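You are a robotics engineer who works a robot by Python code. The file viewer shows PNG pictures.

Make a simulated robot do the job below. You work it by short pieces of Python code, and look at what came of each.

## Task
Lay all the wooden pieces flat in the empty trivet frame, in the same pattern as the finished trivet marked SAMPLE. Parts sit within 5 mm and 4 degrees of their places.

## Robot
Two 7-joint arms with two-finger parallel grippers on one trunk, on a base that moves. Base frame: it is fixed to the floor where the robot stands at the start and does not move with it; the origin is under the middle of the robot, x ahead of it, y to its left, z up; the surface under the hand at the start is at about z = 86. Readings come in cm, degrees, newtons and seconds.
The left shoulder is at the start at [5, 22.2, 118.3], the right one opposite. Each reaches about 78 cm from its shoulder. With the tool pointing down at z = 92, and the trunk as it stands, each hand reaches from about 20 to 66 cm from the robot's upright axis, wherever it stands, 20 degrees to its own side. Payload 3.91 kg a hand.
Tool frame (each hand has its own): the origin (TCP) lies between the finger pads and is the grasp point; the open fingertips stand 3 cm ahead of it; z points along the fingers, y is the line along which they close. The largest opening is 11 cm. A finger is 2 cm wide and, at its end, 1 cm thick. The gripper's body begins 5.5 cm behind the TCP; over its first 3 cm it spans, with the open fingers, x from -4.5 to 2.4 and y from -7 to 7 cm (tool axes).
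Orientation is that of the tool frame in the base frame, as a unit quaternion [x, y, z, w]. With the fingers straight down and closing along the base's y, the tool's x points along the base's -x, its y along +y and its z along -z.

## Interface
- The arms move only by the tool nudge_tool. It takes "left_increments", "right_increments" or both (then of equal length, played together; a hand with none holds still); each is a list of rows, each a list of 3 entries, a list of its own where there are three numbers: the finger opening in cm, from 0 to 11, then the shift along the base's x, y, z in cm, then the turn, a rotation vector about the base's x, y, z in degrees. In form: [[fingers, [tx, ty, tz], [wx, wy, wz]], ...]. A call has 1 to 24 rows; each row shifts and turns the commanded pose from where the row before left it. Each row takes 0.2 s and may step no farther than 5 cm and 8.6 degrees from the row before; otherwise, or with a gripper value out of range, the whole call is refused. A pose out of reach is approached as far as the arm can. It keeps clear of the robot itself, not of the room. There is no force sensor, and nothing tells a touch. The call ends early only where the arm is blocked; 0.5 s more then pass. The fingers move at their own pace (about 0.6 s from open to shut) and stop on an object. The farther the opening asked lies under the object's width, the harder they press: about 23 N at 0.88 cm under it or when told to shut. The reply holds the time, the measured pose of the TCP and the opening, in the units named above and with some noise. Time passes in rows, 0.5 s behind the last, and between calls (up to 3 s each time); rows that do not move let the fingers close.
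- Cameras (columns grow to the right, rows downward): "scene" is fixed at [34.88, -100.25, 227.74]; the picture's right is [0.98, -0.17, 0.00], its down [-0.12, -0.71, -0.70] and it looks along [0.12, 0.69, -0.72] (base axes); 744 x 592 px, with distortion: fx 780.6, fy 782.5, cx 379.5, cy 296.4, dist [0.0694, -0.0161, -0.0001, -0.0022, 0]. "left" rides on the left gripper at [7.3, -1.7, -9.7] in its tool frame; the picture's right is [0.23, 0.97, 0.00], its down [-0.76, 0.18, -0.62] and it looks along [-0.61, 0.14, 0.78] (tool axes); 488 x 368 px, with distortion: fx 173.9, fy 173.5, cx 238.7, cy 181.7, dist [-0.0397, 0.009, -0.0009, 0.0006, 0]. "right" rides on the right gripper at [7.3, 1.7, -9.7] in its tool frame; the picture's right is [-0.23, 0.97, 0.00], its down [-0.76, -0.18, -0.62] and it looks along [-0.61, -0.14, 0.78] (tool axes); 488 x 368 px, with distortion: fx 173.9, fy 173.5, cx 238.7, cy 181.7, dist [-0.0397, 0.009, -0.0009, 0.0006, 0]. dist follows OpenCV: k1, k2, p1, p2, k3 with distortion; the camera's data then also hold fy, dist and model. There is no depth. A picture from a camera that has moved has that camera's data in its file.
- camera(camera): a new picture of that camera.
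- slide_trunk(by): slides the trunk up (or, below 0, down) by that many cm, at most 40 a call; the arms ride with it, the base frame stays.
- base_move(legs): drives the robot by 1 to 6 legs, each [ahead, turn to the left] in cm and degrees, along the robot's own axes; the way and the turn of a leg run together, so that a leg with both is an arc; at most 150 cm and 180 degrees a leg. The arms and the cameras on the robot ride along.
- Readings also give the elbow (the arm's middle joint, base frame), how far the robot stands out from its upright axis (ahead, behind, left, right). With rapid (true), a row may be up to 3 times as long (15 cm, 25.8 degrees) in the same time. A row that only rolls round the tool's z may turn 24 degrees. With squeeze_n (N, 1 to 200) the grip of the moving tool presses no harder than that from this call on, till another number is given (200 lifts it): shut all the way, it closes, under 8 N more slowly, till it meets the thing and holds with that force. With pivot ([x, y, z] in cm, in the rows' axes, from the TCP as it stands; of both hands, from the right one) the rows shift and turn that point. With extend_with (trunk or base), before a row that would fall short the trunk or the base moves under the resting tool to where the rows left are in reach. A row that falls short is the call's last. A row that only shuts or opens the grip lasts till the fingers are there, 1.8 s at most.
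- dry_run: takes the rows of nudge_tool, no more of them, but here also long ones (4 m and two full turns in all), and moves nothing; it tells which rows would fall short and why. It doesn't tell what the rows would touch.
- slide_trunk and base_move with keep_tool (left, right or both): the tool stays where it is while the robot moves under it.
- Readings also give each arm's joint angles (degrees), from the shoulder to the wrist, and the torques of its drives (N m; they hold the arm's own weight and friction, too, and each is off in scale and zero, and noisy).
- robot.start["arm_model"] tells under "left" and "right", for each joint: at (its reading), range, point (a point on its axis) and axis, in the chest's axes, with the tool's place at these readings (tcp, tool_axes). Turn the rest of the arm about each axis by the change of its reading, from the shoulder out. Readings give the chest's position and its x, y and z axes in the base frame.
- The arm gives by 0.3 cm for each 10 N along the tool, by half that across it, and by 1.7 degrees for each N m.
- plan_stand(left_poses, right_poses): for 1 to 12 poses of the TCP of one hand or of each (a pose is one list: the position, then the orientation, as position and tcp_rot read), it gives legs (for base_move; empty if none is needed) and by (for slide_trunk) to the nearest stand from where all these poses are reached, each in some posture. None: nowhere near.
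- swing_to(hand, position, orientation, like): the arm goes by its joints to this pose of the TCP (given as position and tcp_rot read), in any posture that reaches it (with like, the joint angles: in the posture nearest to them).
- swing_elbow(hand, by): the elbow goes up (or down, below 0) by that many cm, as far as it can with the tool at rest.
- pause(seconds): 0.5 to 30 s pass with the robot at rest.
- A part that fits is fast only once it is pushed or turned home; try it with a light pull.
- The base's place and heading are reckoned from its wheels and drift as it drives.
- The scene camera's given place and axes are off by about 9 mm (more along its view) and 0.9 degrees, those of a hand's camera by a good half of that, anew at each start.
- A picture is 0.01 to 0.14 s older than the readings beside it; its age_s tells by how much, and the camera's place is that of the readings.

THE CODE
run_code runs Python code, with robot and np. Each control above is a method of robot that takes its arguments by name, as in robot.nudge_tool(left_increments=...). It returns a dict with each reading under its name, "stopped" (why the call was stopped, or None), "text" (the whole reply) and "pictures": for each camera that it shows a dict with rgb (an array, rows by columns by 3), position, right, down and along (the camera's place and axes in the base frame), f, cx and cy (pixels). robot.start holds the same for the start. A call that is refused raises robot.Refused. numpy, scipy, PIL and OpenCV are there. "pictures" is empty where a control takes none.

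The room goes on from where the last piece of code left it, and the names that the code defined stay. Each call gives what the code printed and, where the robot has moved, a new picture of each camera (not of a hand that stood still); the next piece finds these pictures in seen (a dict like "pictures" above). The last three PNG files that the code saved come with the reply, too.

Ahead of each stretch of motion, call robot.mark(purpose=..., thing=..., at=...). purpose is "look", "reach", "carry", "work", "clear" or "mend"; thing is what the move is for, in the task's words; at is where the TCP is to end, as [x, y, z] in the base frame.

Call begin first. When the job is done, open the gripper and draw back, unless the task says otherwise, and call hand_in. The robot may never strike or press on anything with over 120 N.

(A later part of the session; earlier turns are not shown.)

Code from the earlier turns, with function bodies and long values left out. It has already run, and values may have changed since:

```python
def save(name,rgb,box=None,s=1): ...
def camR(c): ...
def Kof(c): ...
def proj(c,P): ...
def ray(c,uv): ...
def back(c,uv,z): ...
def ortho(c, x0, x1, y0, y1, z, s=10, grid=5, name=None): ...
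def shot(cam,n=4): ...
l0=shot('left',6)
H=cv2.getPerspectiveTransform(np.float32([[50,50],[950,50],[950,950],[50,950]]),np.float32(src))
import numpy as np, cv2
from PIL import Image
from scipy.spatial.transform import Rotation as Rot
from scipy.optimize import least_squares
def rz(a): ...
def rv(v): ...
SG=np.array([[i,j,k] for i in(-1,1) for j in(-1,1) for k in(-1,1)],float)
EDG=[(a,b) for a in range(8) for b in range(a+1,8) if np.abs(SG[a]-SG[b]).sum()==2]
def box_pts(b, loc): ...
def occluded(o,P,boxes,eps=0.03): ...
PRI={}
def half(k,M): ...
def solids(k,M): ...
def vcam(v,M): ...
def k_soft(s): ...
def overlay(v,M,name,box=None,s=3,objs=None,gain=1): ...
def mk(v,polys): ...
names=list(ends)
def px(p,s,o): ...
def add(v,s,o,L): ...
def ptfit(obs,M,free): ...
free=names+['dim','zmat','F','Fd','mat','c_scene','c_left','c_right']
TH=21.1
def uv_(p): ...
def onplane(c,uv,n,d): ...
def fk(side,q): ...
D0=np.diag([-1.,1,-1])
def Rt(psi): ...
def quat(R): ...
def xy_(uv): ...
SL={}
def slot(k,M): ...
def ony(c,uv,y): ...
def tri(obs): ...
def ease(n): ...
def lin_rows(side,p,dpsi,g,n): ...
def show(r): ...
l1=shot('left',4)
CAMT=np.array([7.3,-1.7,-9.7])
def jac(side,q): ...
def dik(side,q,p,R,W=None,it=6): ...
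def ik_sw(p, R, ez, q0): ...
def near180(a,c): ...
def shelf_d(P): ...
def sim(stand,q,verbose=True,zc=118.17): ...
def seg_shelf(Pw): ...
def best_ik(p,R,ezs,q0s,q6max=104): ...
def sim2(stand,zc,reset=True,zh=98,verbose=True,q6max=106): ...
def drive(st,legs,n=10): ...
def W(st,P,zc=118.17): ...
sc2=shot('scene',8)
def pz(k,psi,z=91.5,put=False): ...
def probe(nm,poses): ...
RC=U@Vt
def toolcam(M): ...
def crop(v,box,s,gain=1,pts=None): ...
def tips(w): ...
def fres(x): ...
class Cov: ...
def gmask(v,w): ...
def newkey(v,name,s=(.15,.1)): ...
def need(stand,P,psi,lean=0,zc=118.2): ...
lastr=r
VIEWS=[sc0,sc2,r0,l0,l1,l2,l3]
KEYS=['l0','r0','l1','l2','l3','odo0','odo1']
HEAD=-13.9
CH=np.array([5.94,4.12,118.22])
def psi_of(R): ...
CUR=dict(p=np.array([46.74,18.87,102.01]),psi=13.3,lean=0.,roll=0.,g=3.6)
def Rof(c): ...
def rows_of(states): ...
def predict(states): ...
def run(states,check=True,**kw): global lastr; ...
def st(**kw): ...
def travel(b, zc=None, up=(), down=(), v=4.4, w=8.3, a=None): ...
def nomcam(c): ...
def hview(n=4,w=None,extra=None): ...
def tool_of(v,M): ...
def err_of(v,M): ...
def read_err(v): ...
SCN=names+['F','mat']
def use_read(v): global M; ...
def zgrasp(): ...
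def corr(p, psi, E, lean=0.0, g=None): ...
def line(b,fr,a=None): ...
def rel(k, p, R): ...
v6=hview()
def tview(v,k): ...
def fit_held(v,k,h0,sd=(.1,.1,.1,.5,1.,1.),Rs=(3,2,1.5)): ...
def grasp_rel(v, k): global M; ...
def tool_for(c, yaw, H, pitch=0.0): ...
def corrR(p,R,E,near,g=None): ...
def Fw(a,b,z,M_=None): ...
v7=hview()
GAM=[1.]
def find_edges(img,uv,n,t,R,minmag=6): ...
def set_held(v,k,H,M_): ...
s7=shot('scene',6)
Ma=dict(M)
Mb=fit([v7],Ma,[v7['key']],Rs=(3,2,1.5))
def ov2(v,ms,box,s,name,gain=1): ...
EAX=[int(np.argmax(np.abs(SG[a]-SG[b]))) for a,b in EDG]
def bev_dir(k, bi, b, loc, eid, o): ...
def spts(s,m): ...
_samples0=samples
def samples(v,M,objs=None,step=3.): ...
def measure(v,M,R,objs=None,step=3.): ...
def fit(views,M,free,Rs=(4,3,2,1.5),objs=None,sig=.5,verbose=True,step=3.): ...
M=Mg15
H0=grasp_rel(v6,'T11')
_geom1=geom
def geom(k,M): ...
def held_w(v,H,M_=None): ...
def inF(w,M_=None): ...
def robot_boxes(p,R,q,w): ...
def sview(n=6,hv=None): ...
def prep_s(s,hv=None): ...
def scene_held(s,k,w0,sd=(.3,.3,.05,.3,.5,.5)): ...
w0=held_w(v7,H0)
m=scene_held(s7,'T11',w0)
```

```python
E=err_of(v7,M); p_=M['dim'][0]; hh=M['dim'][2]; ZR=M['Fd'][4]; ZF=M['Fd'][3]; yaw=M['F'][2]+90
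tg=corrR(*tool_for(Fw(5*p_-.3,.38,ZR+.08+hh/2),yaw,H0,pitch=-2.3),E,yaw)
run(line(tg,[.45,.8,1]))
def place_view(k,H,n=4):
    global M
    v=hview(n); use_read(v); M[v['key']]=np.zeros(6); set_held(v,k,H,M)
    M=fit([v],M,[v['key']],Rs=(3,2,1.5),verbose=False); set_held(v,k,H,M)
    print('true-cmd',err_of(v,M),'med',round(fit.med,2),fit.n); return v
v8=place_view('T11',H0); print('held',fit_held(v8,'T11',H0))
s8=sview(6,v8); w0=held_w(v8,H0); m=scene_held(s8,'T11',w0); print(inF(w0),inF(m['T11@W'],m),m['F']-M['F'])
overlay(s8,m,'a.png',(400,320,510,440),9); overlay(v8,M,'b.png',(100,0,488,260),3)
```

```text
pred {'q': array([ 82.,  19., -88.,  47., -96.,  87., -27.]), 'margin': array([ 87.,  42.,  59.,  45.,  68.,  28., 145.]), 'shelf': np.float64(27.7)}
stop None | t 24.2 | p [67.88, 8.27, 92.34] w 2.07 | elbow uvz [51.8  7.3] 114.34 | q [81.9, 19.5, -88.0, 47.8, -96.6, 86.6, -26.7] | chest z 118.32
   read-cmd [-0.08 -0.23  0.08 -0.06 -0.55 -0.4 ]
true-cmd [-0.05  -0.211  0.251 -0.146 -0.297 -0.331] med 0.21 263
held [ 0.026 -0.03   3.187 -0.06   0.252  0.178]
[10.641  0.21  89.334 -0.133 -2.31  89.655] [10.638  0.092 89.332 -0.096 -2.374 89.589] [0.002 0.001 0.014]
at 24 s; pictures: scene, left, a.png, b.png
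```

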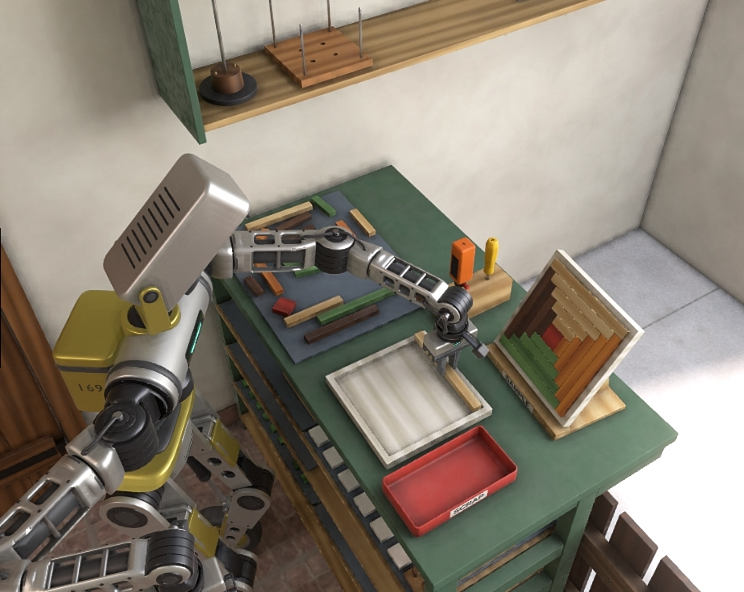

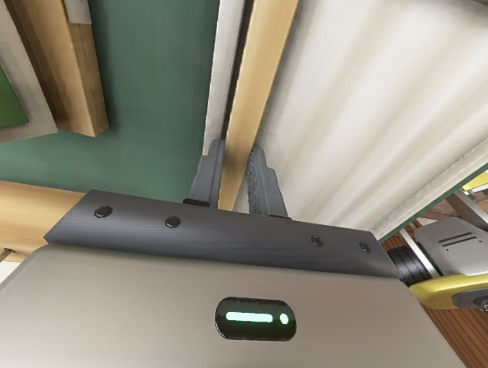

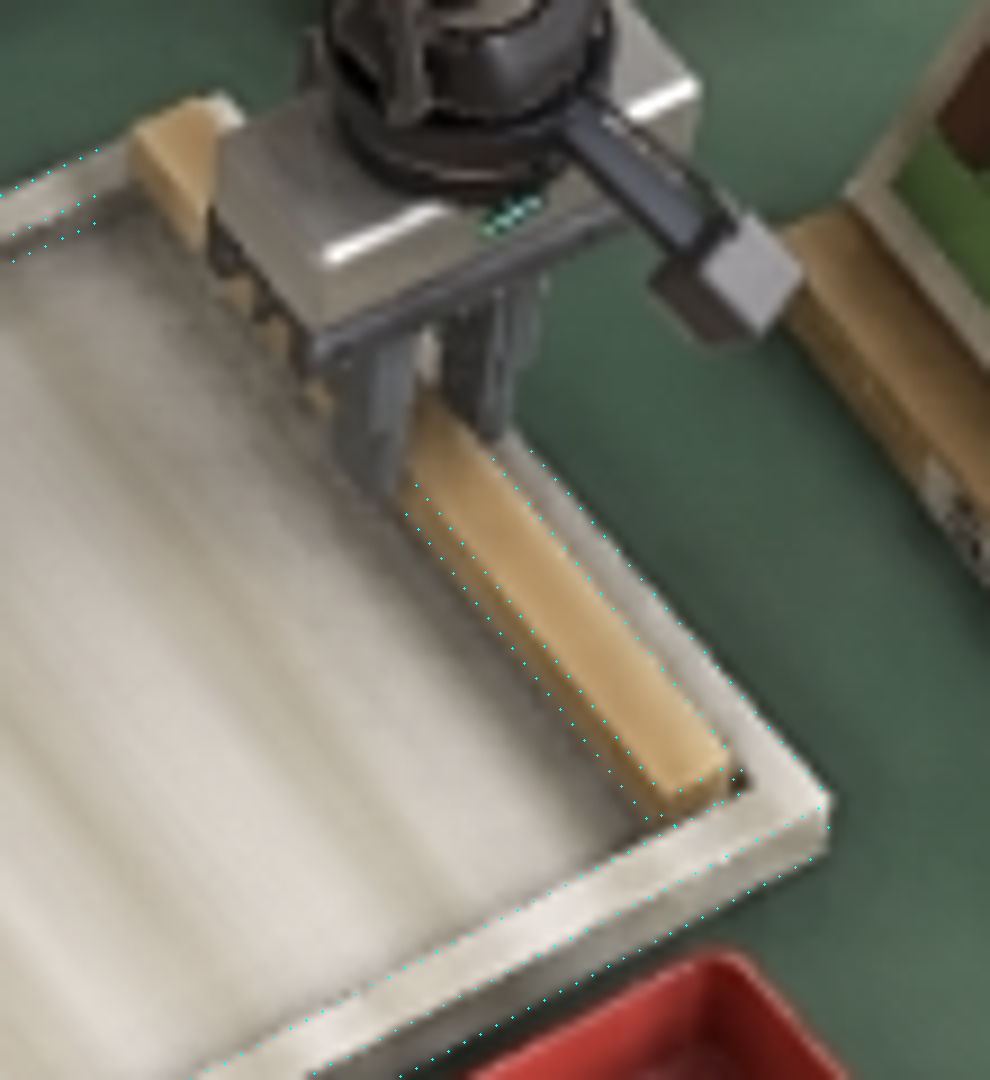

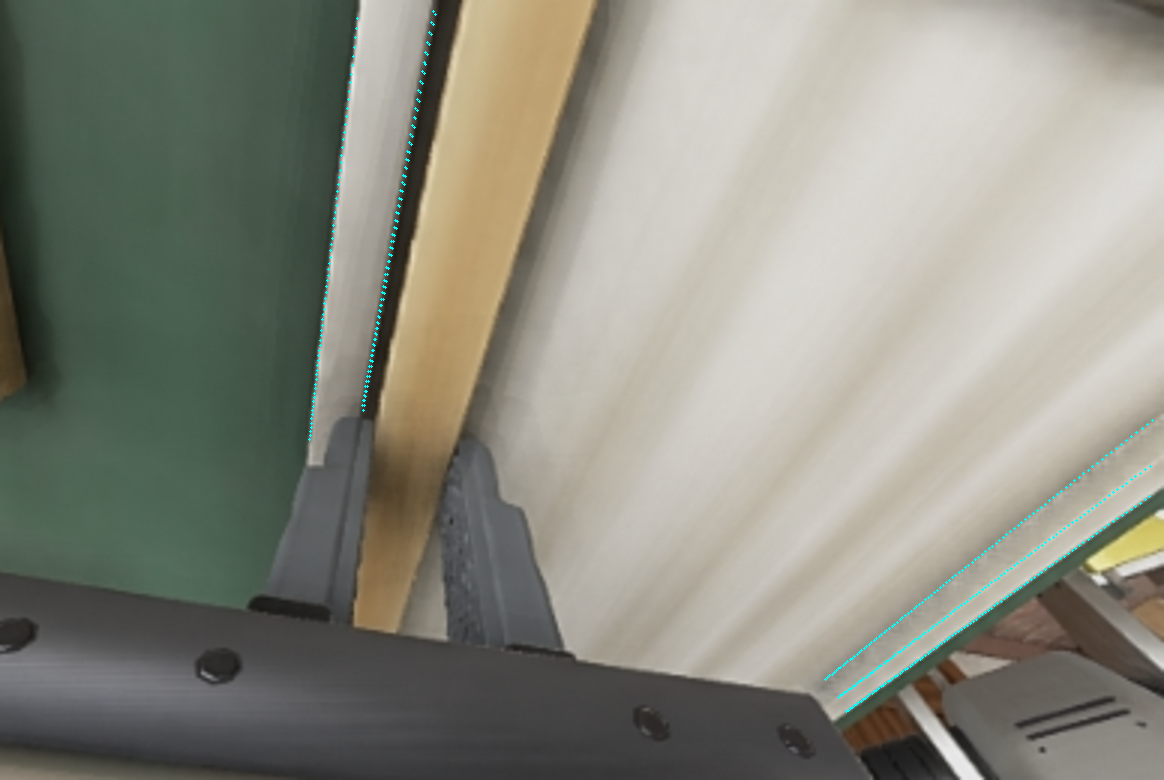

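```python
E=err_of(v8,M)
Hc=H0.copy(); Hc[0]+=.06   # split the difference between the two cameras
def P_(a,b,zb,pitch=0.,H=None,yw=None): 
    y=yaw if yw is None else yw
    return corrR(*tool_for(Fw(a,b,zb+hh/2),y,Hc if H is None else H,pitch),E,y)
ftip=hh/2+Hc[2]-3; print('tip above strip bottom',ftip)
zb=ZR+.13-ftip; print('drop',zb-ZF)
sts=[P_(5*p_-.3,-.09,ZR+.08,-2.3),P_(5*p_-.3,-.07,ZR-.15,-1.2),P_(5*p_-.28,-.03,ZR-.42,0),P_(5*p_-.2,-.02,zb,0),P_(5*p_+.06,0,zb,0)]
run(sts)
v9=place_view('T11',Hc); print('held',fit_held(v9,'T11',H0))
s9=sview(6,v9); w0=held_w(v9,Hc); m=scene_held(s9,'T11',w0); print(inF(w0),inF(m['T11@W'],m),m['F']-M['F'])
save('a.png',s9['rgb'],(400,320,510,440),9); overlay(v9,M,'b.png',(100,0,488,260),3)
```

```text
tip above strip bottom 0.9494970800770823
drop 0.24604301062106515
pred {'q': array([ 81.,  20., -87.,  47., -96.,  84., -27.]), 'margin': array([ 88.,  41.,  59.,  44.,  68.,  28., 145.]), 'shelf': np.float64(27.8)}
stop None | t 25.5 | p [68.22, 8.45, 91.69] w 2.07 | elbow uvz [51.9  7.9] 113.72 | q [80.8, 20.7, -87.0, 48.2, -96.0, 84.2, -27.3] | chest z 118.32
   read-cmd [-0.12 -0.17  0.35 -0.47 -0.02 -0.26]
true-cmd [-0.328 -0.256  0.646 -0.362 -0.449 -0.401] med 0.37 317
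held [ 0.025 -0.024  3.186 -0.059  0.155 -0.311]
[10.76   0.043 88.806 -0.064  0.256 89.929] [10.748 -0.291 88.801 -0.027 -0.08  89.447] [0.001 0.003 0.023]
at 26 s; pictures: scene, left, a.png, b.png
```

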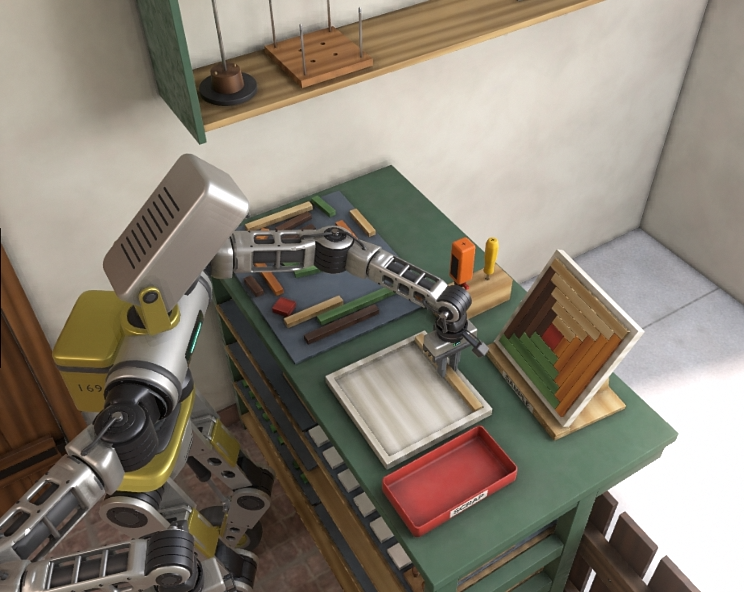

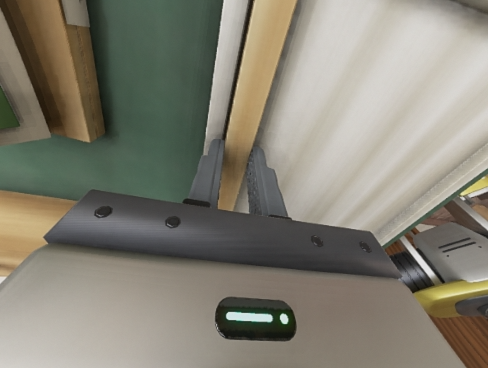

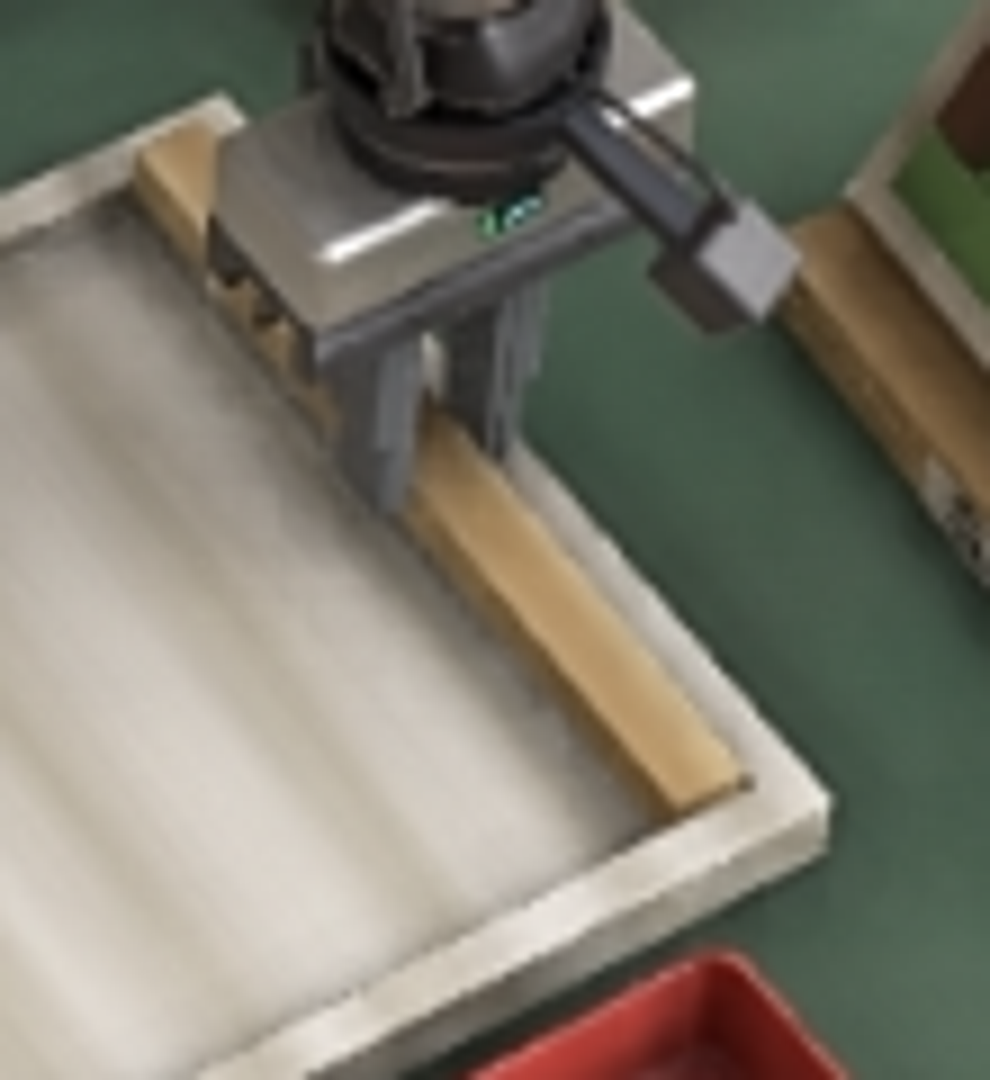

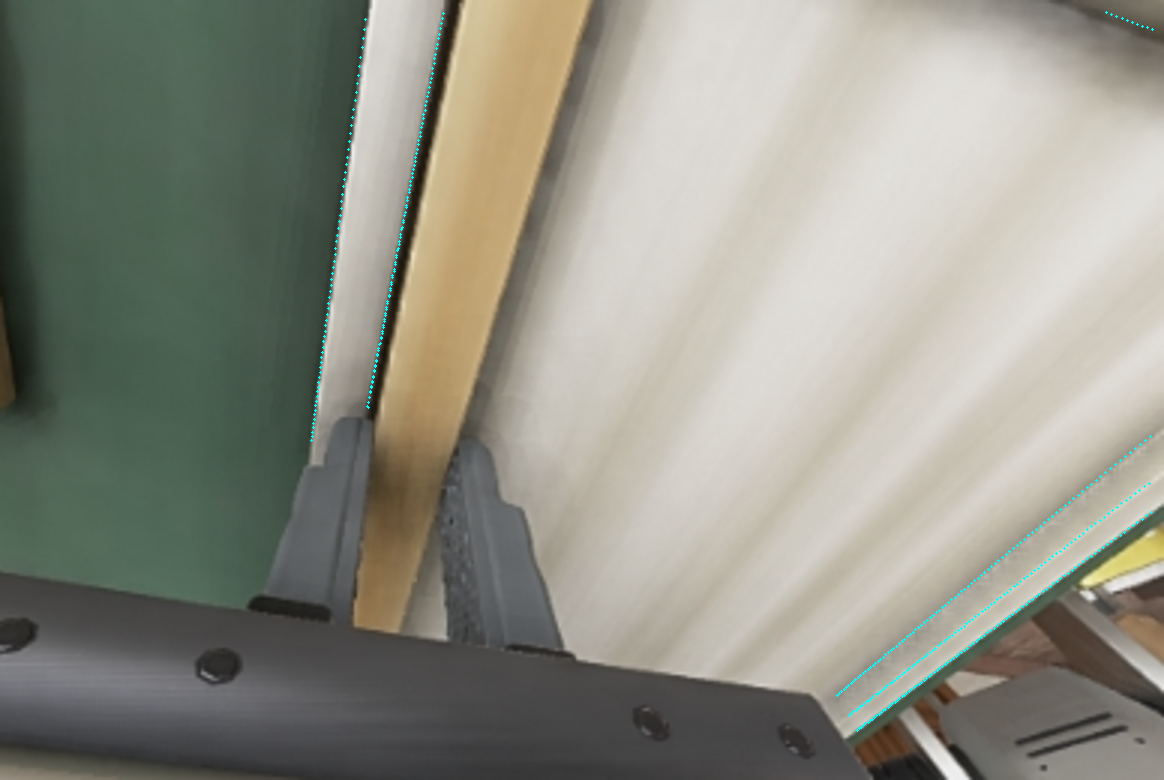

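```python
EM=np.array([-.19,-.24,.27,-.08,.05,-.2])   # usual true-minus-commanded error over the mat
def pick_pose(k,off=0.,lean=0.,depth=.5,psi=None):
    y=near180(M[k][2]-TH,135)+TH if psi is None else psi
    R=Rt(y)@rv([0,lean,0]); tip=np.r_[M[k][:2]-off*np.array([np.cos(np.radians(y)),np.sin(np.radians(y))]),M['zmat'][0]+M['dim'][2]-depth]
    return tip-3*R[:,2],R,y
def clearance(k,off,g,psi=None):
    # least distance from the open fingertips to the other pieces on the mat
    p,R,y=pick_pose(k,off,psi=psi); P=np.array([p+R@[x,s*(g/2+t),3] for s in(-1,1) for x in np.linspace(-1,1,5) for t in(0,.55,1.1)]); out=[]
    for o in SCN:
        if o in names and o!=k:
            c,Ro,h=geom(o,M)[0]; d=np.maximum(np.abs((P-c)@Ro)[:,:2]-h[:2],0); out.append((round(float(np.linalg.norm(d,axis=1).min()),2),o))
    return sorted(out)[:2]
NAME={'T':'light','O':'orange','G':'green','B':'brown','R':'red'}
def nm(k): return 'red centre piece' if k[0]=='R' else '%s wooden piece, %d cm long'%(NAME[k[0]],round(int(k[1:])*2.2))
def release(k):
    robot.mark(purpose='clear',thing=nm(k),at=[float(x) for x in CUR['p']+[0,0,2.6]])
    g=CUR['g']+1.75; a=st(g=g)
    run([a,dict(a,p=a['p']+[0,0,.8]),dict(a,p=a['p']+[0,0,2.6])],check=False)
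def put_down(k,w):
    M[k+'@F']=np.array([w[0],w[1],w[-1]]); SCN.append(k+'@F')
PK={}
def plan_reach(k,off=0.,g=3.4,lean=0.,psi=None,E=None,pre=None):
    p,R,y=pick_pose(k,off,lean,psi=psi); print(k,'finger clearance',clearance(k,off,g,psi))
    tg=corrR(p+[0,0,.08],R,EM if E is None else E,y,g=g); PK[k]=dict(off=off,lean=lean,psi=y,g=g)
    return (pre or [])+travel(tg,zc=94.5,down=(1.5,.7),a=pre[-1] if pre else None)
def leave():
    g=CUR['g']+1.75; a=st(g=g); return [a,dict(a,p=a['p']+[0,0,.7]),dict(a,p=a['p']+[0,0,2.0])]
def at_grasp(k):
    global M
    v=hview(); use_read(v); M[v['key']]=np.zeros(6)
    M=fit([v],M,[v['key']],Rs=(5,3,2,1.5),verbose=False); p,R=tool_of(v,M)
    pg,Rg,y=pick_pose(k,PK[k]['off'],PK[k]['lean'],psi=PK[k]['psi'])
    print('true-cmd',err_of(v,M),'med',round(fit.med,2),'| to grasp (tool axes)',(pg-p)@R,np.degrees(Rot.from_matrix(R.T@Rg).as_rotvec())); return v
put_down('T11',np.r_[Fw(10.9,0,0)[:2],M['F'][2]+89.6])
pre=leave(); sts=plan_reach('O10',off=2.,pre=pre); print(len(sts),predict(sts))
robot.mark(purpose='clear',thing=nm('T11'),at=[float(x) for x in pre[-1]['p']])
run(sts[:1],check=False)
robot.mark(purpose='reach',thing=nm('O10'),at=[float(x) for x in pick_pose('O10',2.)[0]])
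run(sts[1:])
va=at_grasp('O10'); sa=sview(6,va)
def check_frame(s,name='a.png',Rs=(2,1.5,1.2),upd=True):
    global M
    ks=[k for k in SCN if k.endswith('@F')]
    for k in ks: PRI[k]=(M[k].copy(),np.array([.15,.15,.7]))
    m=fit([s],M,['F']+ks,Rs=Rs,objs=['F']+ks,verbose=False,step=1.5); print('frame moved',m['F']-M['F'])
    if upd: M=m
    report(m); save(name,s['rgb'],(320,325,500,475),6)
def report(m):
    for k in [k for k in SCN if k.endswith('@F')]:
        a,b,d=SL[k[:-2]]; w=inF(m[k],m); print('  %s du %.2f dv %.2f yaw %.1f'%(k,w[0]-a*m['dim'][0],w[1]-b*m['dim'][0],near180(w[2]-d,0) if k[0]!='R' else (w[2]+45)%90-45),end=';')
    print()
check_frame(sa)
```

```text
O10 finger clearance [(0.93, 'B3'), (1.66, 'O4')]
19 {'q': array([  75.,  133., -104.,  126.,  -97.,   64.,  -62.]), 'margin': array([ 87.,  12.,  43.,  13.,  67.,  27., 109.]), 'shelf': np.float64(9.3)}
stop None | t 26.1 | p [68.31, 8.69, 91.33] w 2.97 | elbow uvz [52.2  7.6] 113.45 | q [80.7, 20.4, -87.2, 47.6, -96.3, 84.1, -27.6] | chest z 118.31
   read-cmd [-0.03  0.07 -0.01  0.07 -0.25 -0.26]
pred {'q': array([  75.,  133., -104.,  126.,  -97.,   64.,  -62.]), 'margin': array([ 87.,  12.,  43.,  13.,  67.,  27., 109.]), 'shelf': np.float64(9.3)}
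stop None | t 30.4 | p [29.69, 50.11, 90.92] w 3.38 | elbow uvz [21.8 46.3] 122.52 | q [75.0, 133.6, -103.1, 126.3, -95.8, 64.5, -62.5] | chest z 117.96
   read-cmd [-0.05 -0.04  0.18 -0.4  -0.01 -0.3 ]
true-cmd [-0.046 -0.217  0.12  -0.625 -0.124 -0.055] med 0.17 | to grasp (tool axes) [-0.029  0.142 -0.07 ] [ 0.032 -0.571  0.145]
frame moved [-0.     0.     0.032]
  T11@F du -0.04 dv 0.11 yaw 0.3;
at 30 s; pictures: scene, left, a.png
```

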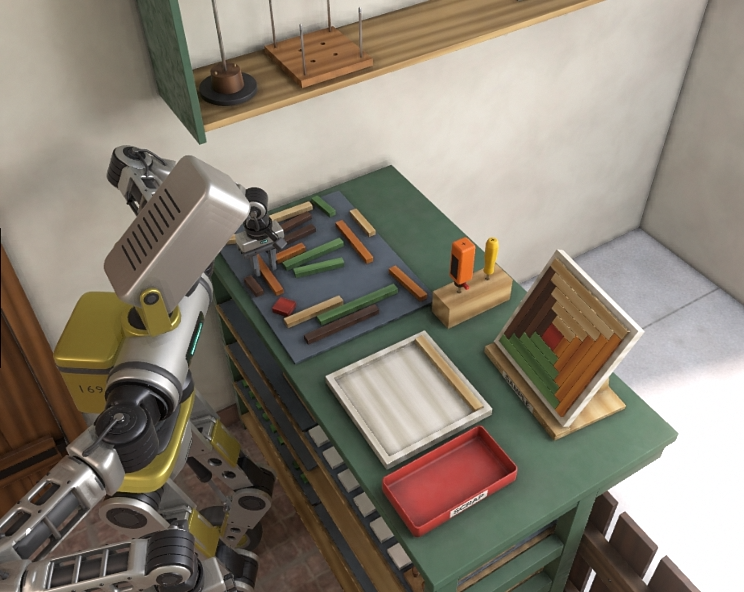

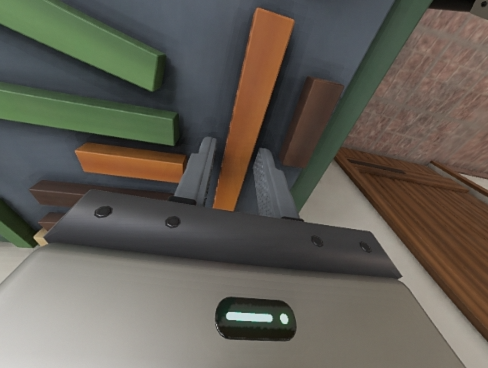

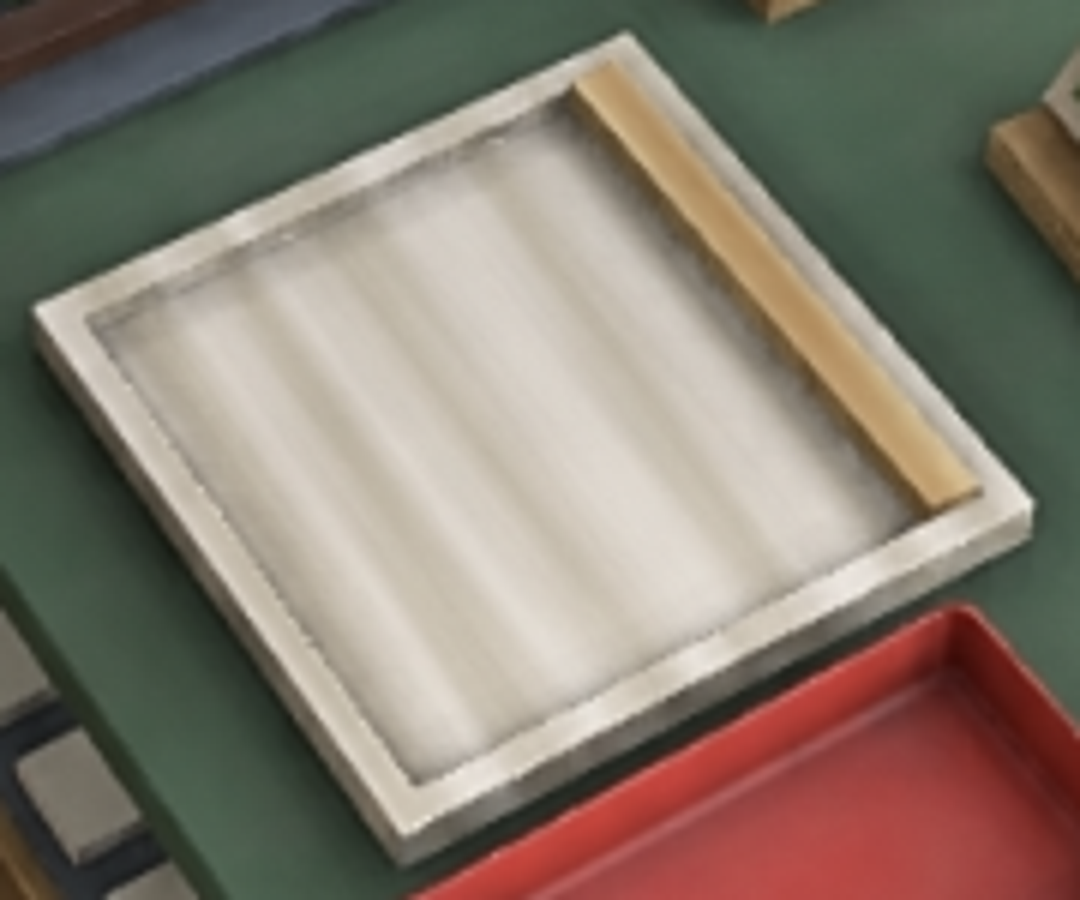

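```python
EF=np.array([-.06,-.08,.18,-.15,-.2,-.15])   # usual error over the frame
def slot_pose(k,du=0.,dv=0.):
    a,b,d=SL[k]; return a*M['dim'][0]+du,b*M['dim'][0]+dv,M['F'][2]+(180 if d==0 else 90)
def cmd_for(k,H,E,du,dv,zb,pitch=0.,dyaw=0.,g=None):
    a,b,y=slot_pose(k,du,dv); y=PK[k].get('put',y)
    return corrR(*tool_for(Fw(a,b,zb+M['dim'][2]/2),y+dyaw,H,pitch),E,y,g=g)
def ztop(): return M['Fd'][3]+M['dim'][2]
def grip_carry(k,v,du=-.4,dv=.4,dz=0.,hov=.8):
    global H
    H=grasp_rel(v,k); print('in tool before closing',H); H[1]=-.02; H[5]=.15; H[3]=0; H[2]+=-dz*.95
    gw=2*half(k,M)[1]-.95
    a=st(p=CUR['p']-[0,0,dz]); rows=([a] if dz else [])+[dict(a,g=gw)]
    tg=cmd_for(k,H,EF,du,dv,ztop()+hov,g=gw); sts=travel(tg,zc=95.,up=(.6,1.6),down=(.6,),a=rows[-1]); print(len(sts),predict(rows+sts))
    run(rows,check=False); assert abs(lastr['left_width']-(gw+.88))<.2,'grip'
    SCN.remove(k)
    robot.mark(purpose='carry',thing=nm(k),at=[float(x) for x in cmd_for(k,H,np.zeros(6),0,0,M['Fd'][3]+.5)['p']])
    run(sts); return look_place(k)
def avg_read(v):
    r=v['r']; R1=camR(v['read']).T@RC; p1=v['read']['position']-R1@CAMT
    R=Rot.from_matrix([R1,Rot.from_quat(r['left_tcp_rot']).as_matrix()]).mean().as_matrix(); p=(p1+np.array(r['left_position']))/2
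    A=RC@R.T; v.update(position=p+R@CAMT,right=A[0],down=A[1],along=A[2]); M[v['key']]=np.zeros(6); PRI[v['key']]=(np.zeros(6),np.array([.13]*3+[.09]*3))
def look_place(k,name='b.png',sig=.8):
    global M,H
    v=hview(); avg_read(v); e0=err_of(v,M)
    Hn=fit_held(v,k,H,sd=(.15,.1,.04,.3,.4,1.)); print('held',Hn,'change',Hn-H); H=Hn
    set_held(v,k,H,M); M=fit([v],M,[v['key']],Rs=(3,2,1.5),verbose=False,sig=sig); set_held(v,k,H,M)
    w=inF(held_w(v,H)); a,b,y=slot_pose(k)
    print('read-cmd',e0,'\nseen-cmd',err_of(v,M),'med',round(fit.med,2),fit.n)
    print('piece: du %.2f dv %.2f bottom over floor %.2f roll %.1f pitch %.1f yaw %.2f | tips over strips %.2f'%(w[0]-a,w[1]-b,w[2]-M['dim'][2]/2-M['Fd'][3],w[3],w[4],(w[5]+45)%90-45,(tool_of(v,M)[0]+3*tool_of(v,M)[1][:,2])[2]-ztop()))
    im=overlay(v,M,name,(60,0,488,240),3); t=tview(v,k); m=dict(M); m[k+'@H']=H
    for sm in samples(t,m,step=3.):
        for p in (sm['uv']+.5-(60,0))*3-.5: cv2.circle(im,(int(round(p[0])),int(round(p[1]))),1,(255,0,255),-1)
    Image.fromarray(im).save(name); return v
vb=grip_carry('O10',va,du=-.3,dv=.35)
```

```text
in tool before closing [-2.068  0.093  3.154 -0.024 -0.594  0.465]
19 {'q': array([ 82.,   4., -85.,  47., -99.,  88.,  78.]), 'margin': array([88., 12., 44.,  7., 65., 24., 93.]), 'shelf': np.float64(9.3)}
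stop None | t 31.1 | p [29.69, 50.11, 90.93] w 2.1 | elbow uvz [21.8 46.3] 122.52 | q [75.0, 133.5, -103.0, 126.3, -95.8, 64.6, -62.6] | chest z 117.96
   read-cmd [-0.05 -0.04  0.19 -0.33  0.09 -0.3 ]
pred {'q': array([ 82.,   4., -85.,  47., -99.,  88.,  78.]), 'margin': array([88., 12., 45.,  7., 65., 24., 93.]), 'shelf': np.float64(9.3)}
stop None | t 35.2 | p [62.11, -5.33, 93.51] w 2.1 | elbow uvz [48.5  0.6] 114.26 | q [82.2, 4.9, -86.1, 48.7, -98.7, 87.2, 78.9] | chest z 118.05
   read-cmd [-0.37 -0.11  0.02 -0.12 -0.3  -0.15]
held [-2.073 -0.012  3.154 -0.008 -0.578  0.02 ] change [-0.005  0.008 -0.    -0.008  0.015 -0.13 ]
read-cmd [-0.377 -0.133  0.058 -0.04  -0.333 -0.098] 
seen-cmd [-0.331 -0.17   0.214 -0.025 -0.31  -0.146] med 0.12 179
piece: du -0.58 dv 0.36 bottom over floor 2.36 roll -0.1 pitch 0.2 yaw 0.13 | tips over strips 1.78
at 35 s; pictures: scene, left, b.png
```

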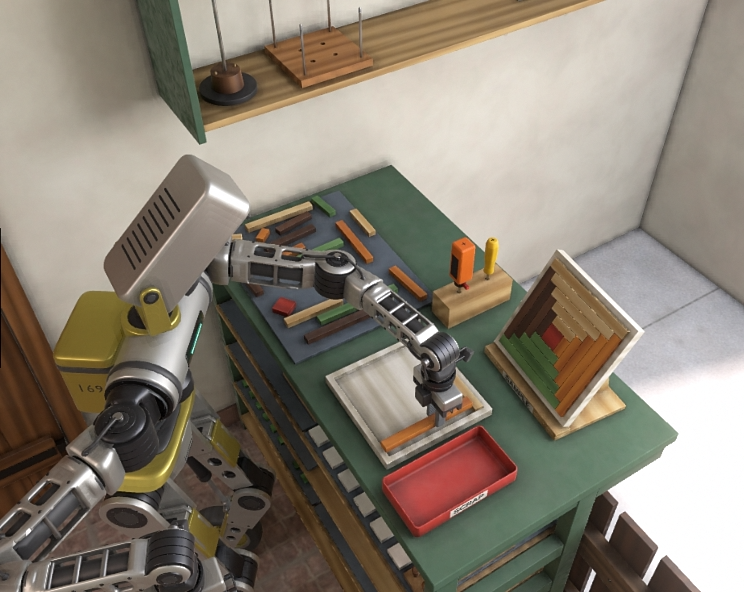

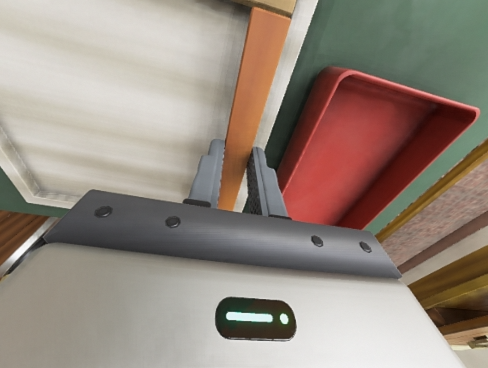

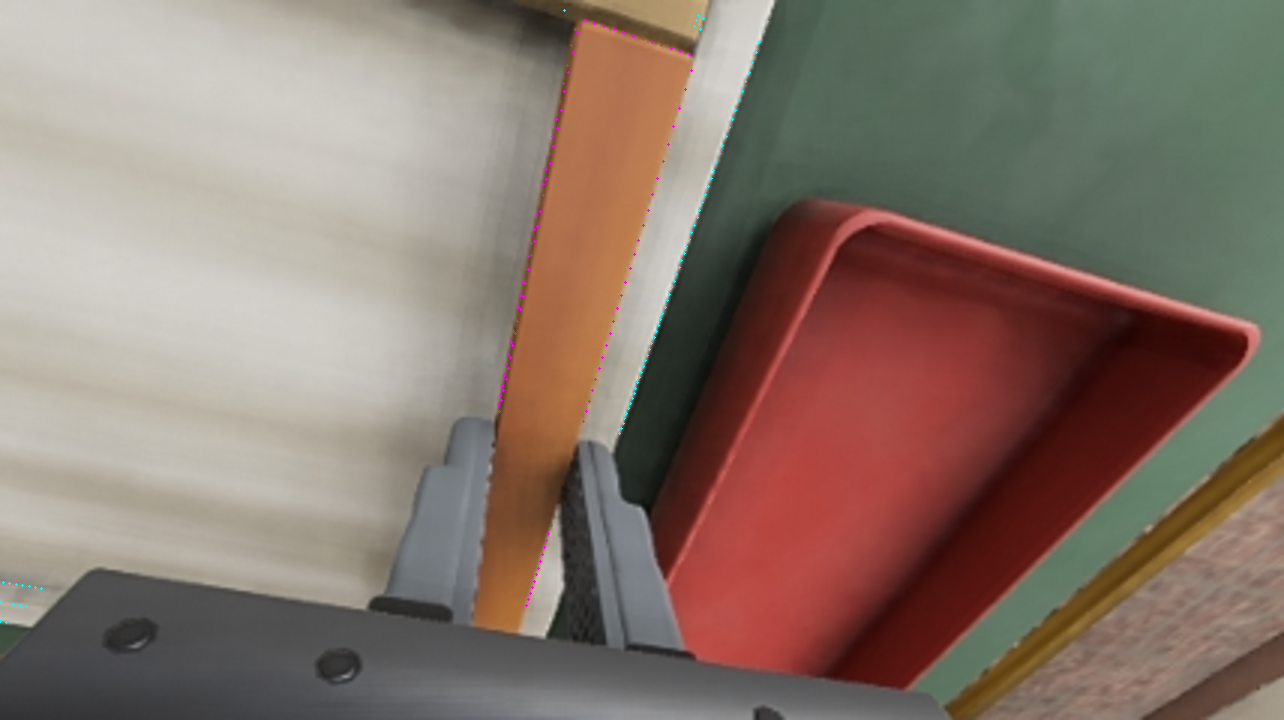

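```python
k='O10'; E=err_of(vb,M); ZR=M['Fd'][4]
# piece +x points to the robot here, so negative pitch dips the far end
sts=[cmd_for(k,H,E,-.42,.3,ztop()+.1,-.6),cmd_for(k,H,E,-.3,.28,ZR+.1,-1.2),cmd_for(k,H,E,.1,.25,ZR+.05,-1.2)]
run(sts); vc=look_place(k)
sc_=sview(6,vc); w0=held_w(vc,H); m=scene_held(sc_,k,w0); print(inF(w0),inF(m[k+'@W'],m),m['F']-M['F']); save('a.png',sc_['rgb'],(370,370,510,475),8)
```

```text
pred {'q': array([ 81.,   2., -86.,  41., -98.,  86.,  74.]), 'margin': array([88., 25., 61., 39., 66., 28., 96.]), 'shelf': np.float64(31.5)}
stop None | t 36.4 | p [62.94, -5.13, 92.39] w 2.1 | elbow uvz [47.6 -0.4] 113.57 | q [81.2, 3.1, -86.0, 43.1, -98.1, 86.2, 75.0] | chest z 118.05
   read-cmd [-0.28 -0.08  0.19  0.06 -0.22 -0.13]
held [-2.082  0.039  3.152  0.022 -0.652 -0.307] change [-0.009  0.051 -0.002  0.03  -0.074 -0.327]
read-cmd [-0.328 -0.098  0.181  0.086 -0.286 -0.195] 
seen-cmd [-0.35  -0.203  0.194  0.029 -0.312 -0.152] med 0.13 161
piece: du 0.06 dv 0.18 bottom over floor 1.10 roll -0.1 pitch -1.3 yaw 0.32 | tips over strips 0.46
[  -1.034  -10.795   89.261   -0.086   -1.253 -179.677] [  -1.048  -10.691   89.262   -0.13    -0.931 -179.007] [-0.002  0.003 -0.027]
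at 36 s; pictures: scene, left, b.png, a.png
```

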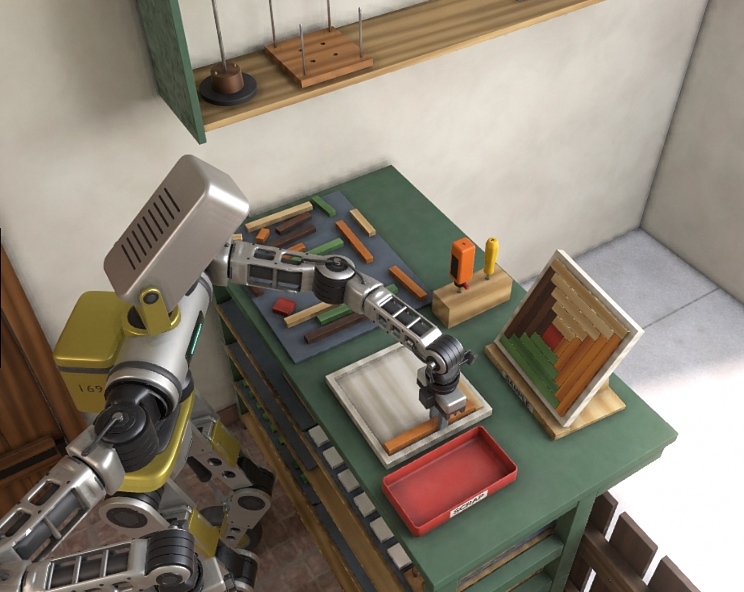

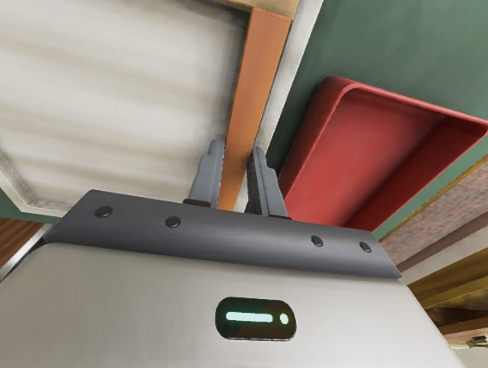

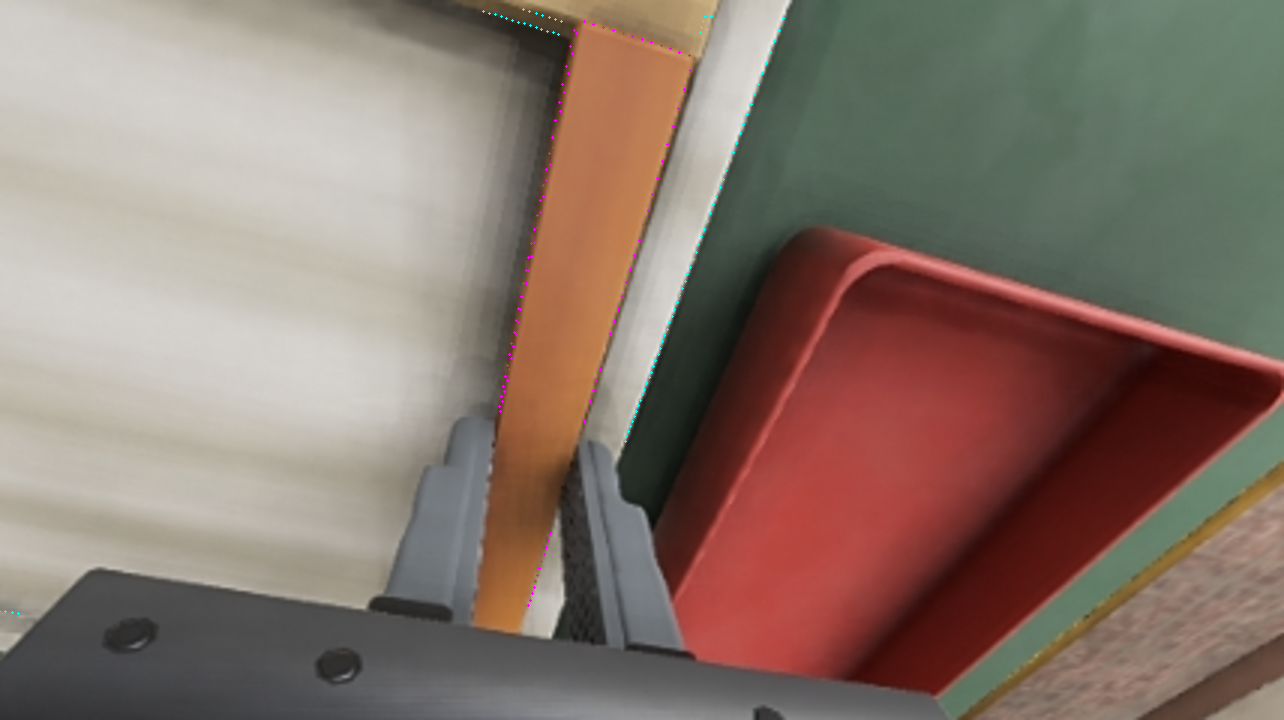

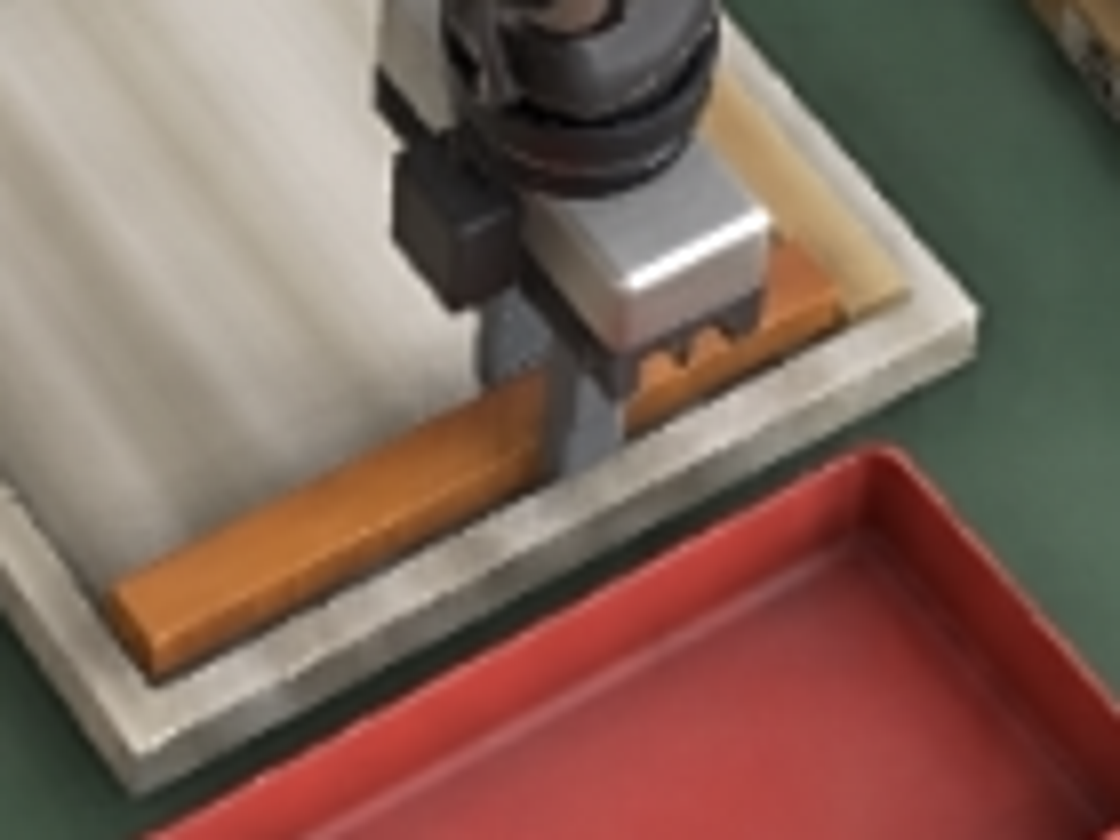

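```python
E=err_of(vc,M); H[1]=-.012; H[5]=.0
zb=ZR+.15-(hh/2+H[2]-3)
sts=[cmd_for(k,H,E,.06,.2,ZR-.3,-.3),cmd_for(k,H,E,.03,.15,zb,0),cmd_for(k,H,E,.02,-.04,zb,0)]
run(sts); vd=look_place(k)
sd_=sview(6,vd); w0=held_w(vd,H); m=scene_held(sd_,k,w0); print(inF(w0),inF(m[k+'@W'],m),m['F']-M['F']); save('a.png',sd_['rgb'],(370,370,510,475),8)
```

```text
pred {'q': array([ 81.,   2., -87.,  41., -99.,  85.,  75.]), 'margin': array([89., 25., 60., 39., 65., 29., 97.]), 'shelf': np.float64(31.7)}
stop None | t 37.4 | p [63.08, -5.41, 91.5] w 2.1 | elbow uvz [47.5 -0.8] 113.19 | q [80.5, 2.3, -86.6, 42.2, -99.0, 85.0, 75.1] | chest z 118.08
   read-cmd [-0.13 -0.07  0.06 -0.01 -0.01  0.  ]
held [-2.073  0.072  3.149  0.023 -0.637  0.021] change [ 0.009  0.084 -0.003  0.001  0.015  0.021]
read-cmd [-0.259 -0.075  0.078  0.054 -0.028 -0.009] 
seen-cmd [-0.339 -0.137  0.107  0.024 -0.001 -0.126] med 0.13 125
piece: du 0.05 dv -0.06 bottom over floor 0.22 roll -0.1 pitch -0.3 yaw 0.01 | tips over strips -0.38
[  -1.051  -11.035   88.386   -0.108   -0.277 -179.995] [  -0.933  -10.893   88.392   -0.13    -0.122 -179.908] [0.03  0.002 0.087]
at 37 s; pictures: scene, left, b.png, a.png
```

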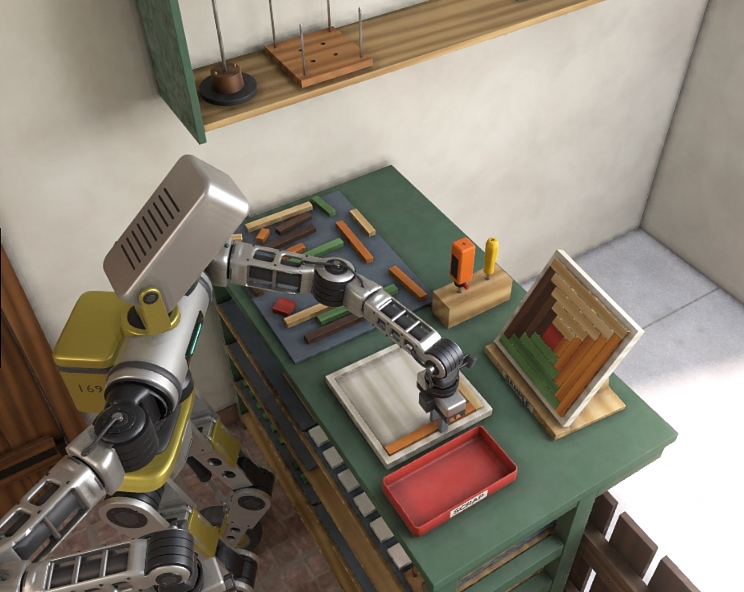

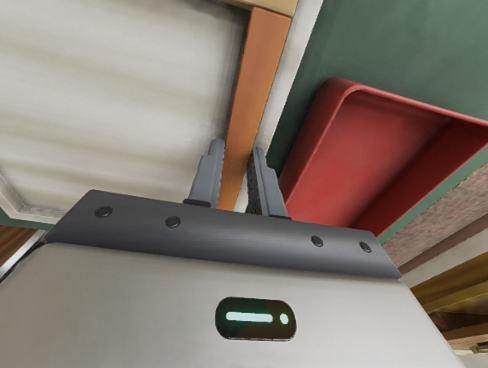

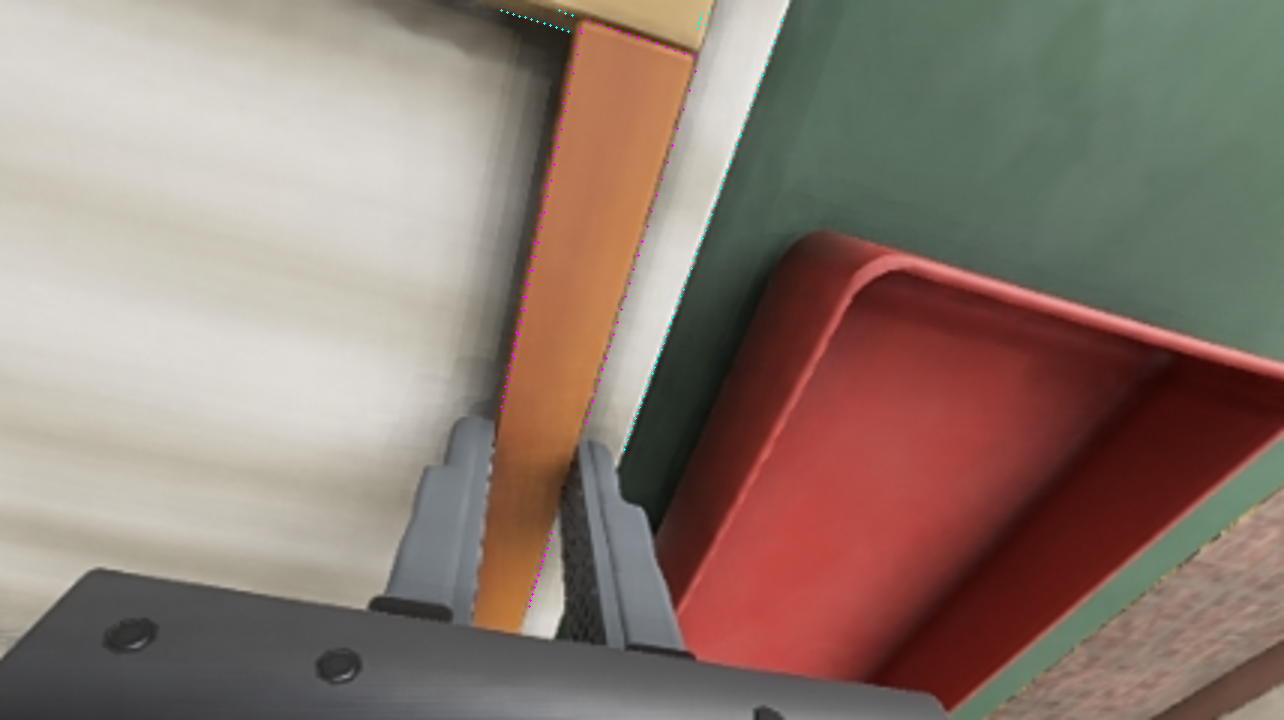

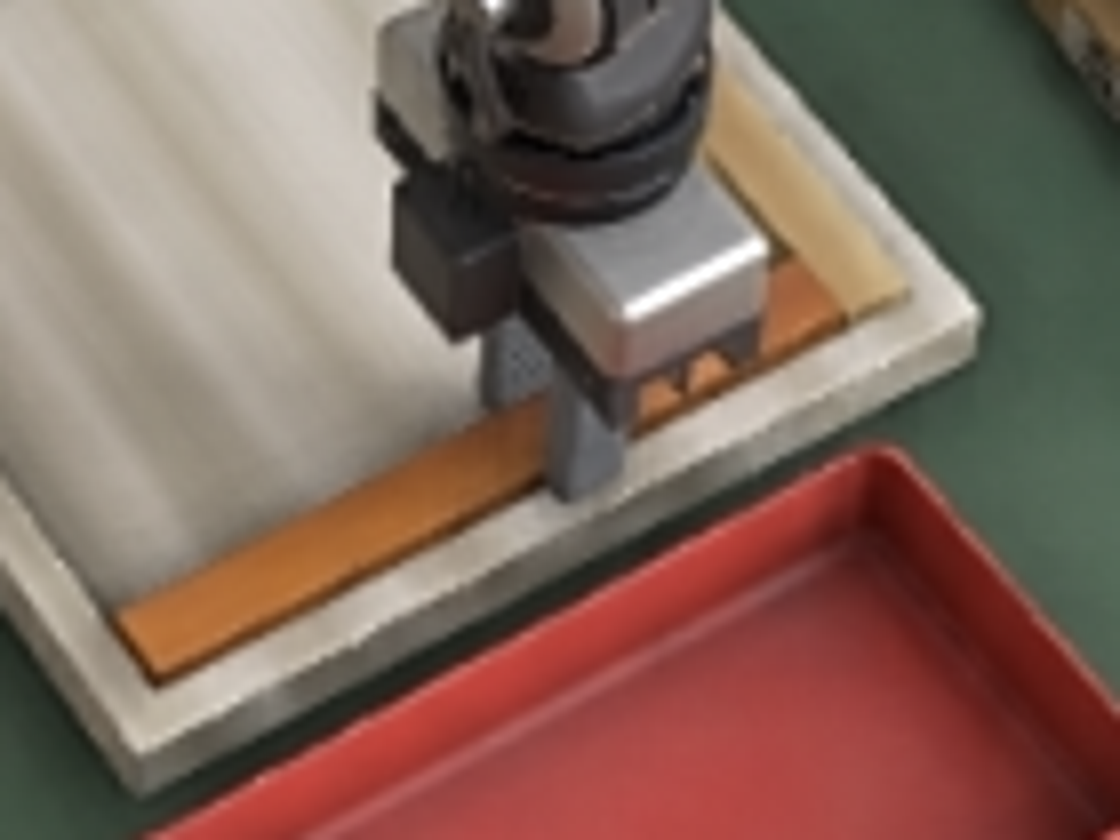

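```python
# baseboard top edge, a line along the bench's depth: triangulate it from the scene and hand pictures
def line_obs(v,pts): 
    c=vcam(v,M); return c['position'],ray(c,pts)
obsL=[line_obs(sc2,px([[455,208],[660,108],[862,14]],4,(20,400))),line_obs(l0,px([[768,5],[762,100],[757,180]],3.5,(100,0))),line_obs(l1,px([[1180,5],[1100,118],[1012,250]],3,(0,20)))]
Ru=rz(M['F'][2])
def f(x):
    r=[]
    for o,D in obsL:
        o=o@Ru; D=D@Ru; t=(x[1]-o[2])/D[:,2]; P=o+D*t[:,None]; r+=list(P[:,1]-x[0]-x[2]*(P[:,0]-25))
    return r
s=least_squares(f,[61,9,0]); print(s.x,np.round(s.fun,2),'T9 v',(np.r_[M['T9'][:2],0]@Ru)[1])
put_down('O10',held_w(vd,H)+np.r_[-.03,.1,0,0,0,0])
pre=leave(); sts=plan_reach('T9',off=1.2,pre=pre); print(len(sts),predict(sts))
```

```text
[61.213  8.363  0.031] [ 0.15  0.17 -0.24 -0.17  0.03  0.21  0.04 -0.3   0.11] T9 v 53.944634461534605
T9 finger clearance [(0.64, 'B5'), (5.34, 'O2')]
25 {'q': array([  79.,  109., -105.,   62.,  -75.,   70.,  -15.]), 'margin': array([88., 25., 42., 29., 65., 26., 86.]), 'shelf': np.float64(9.1)}
at 37 s; pictures: none, as the robot has not moved
```

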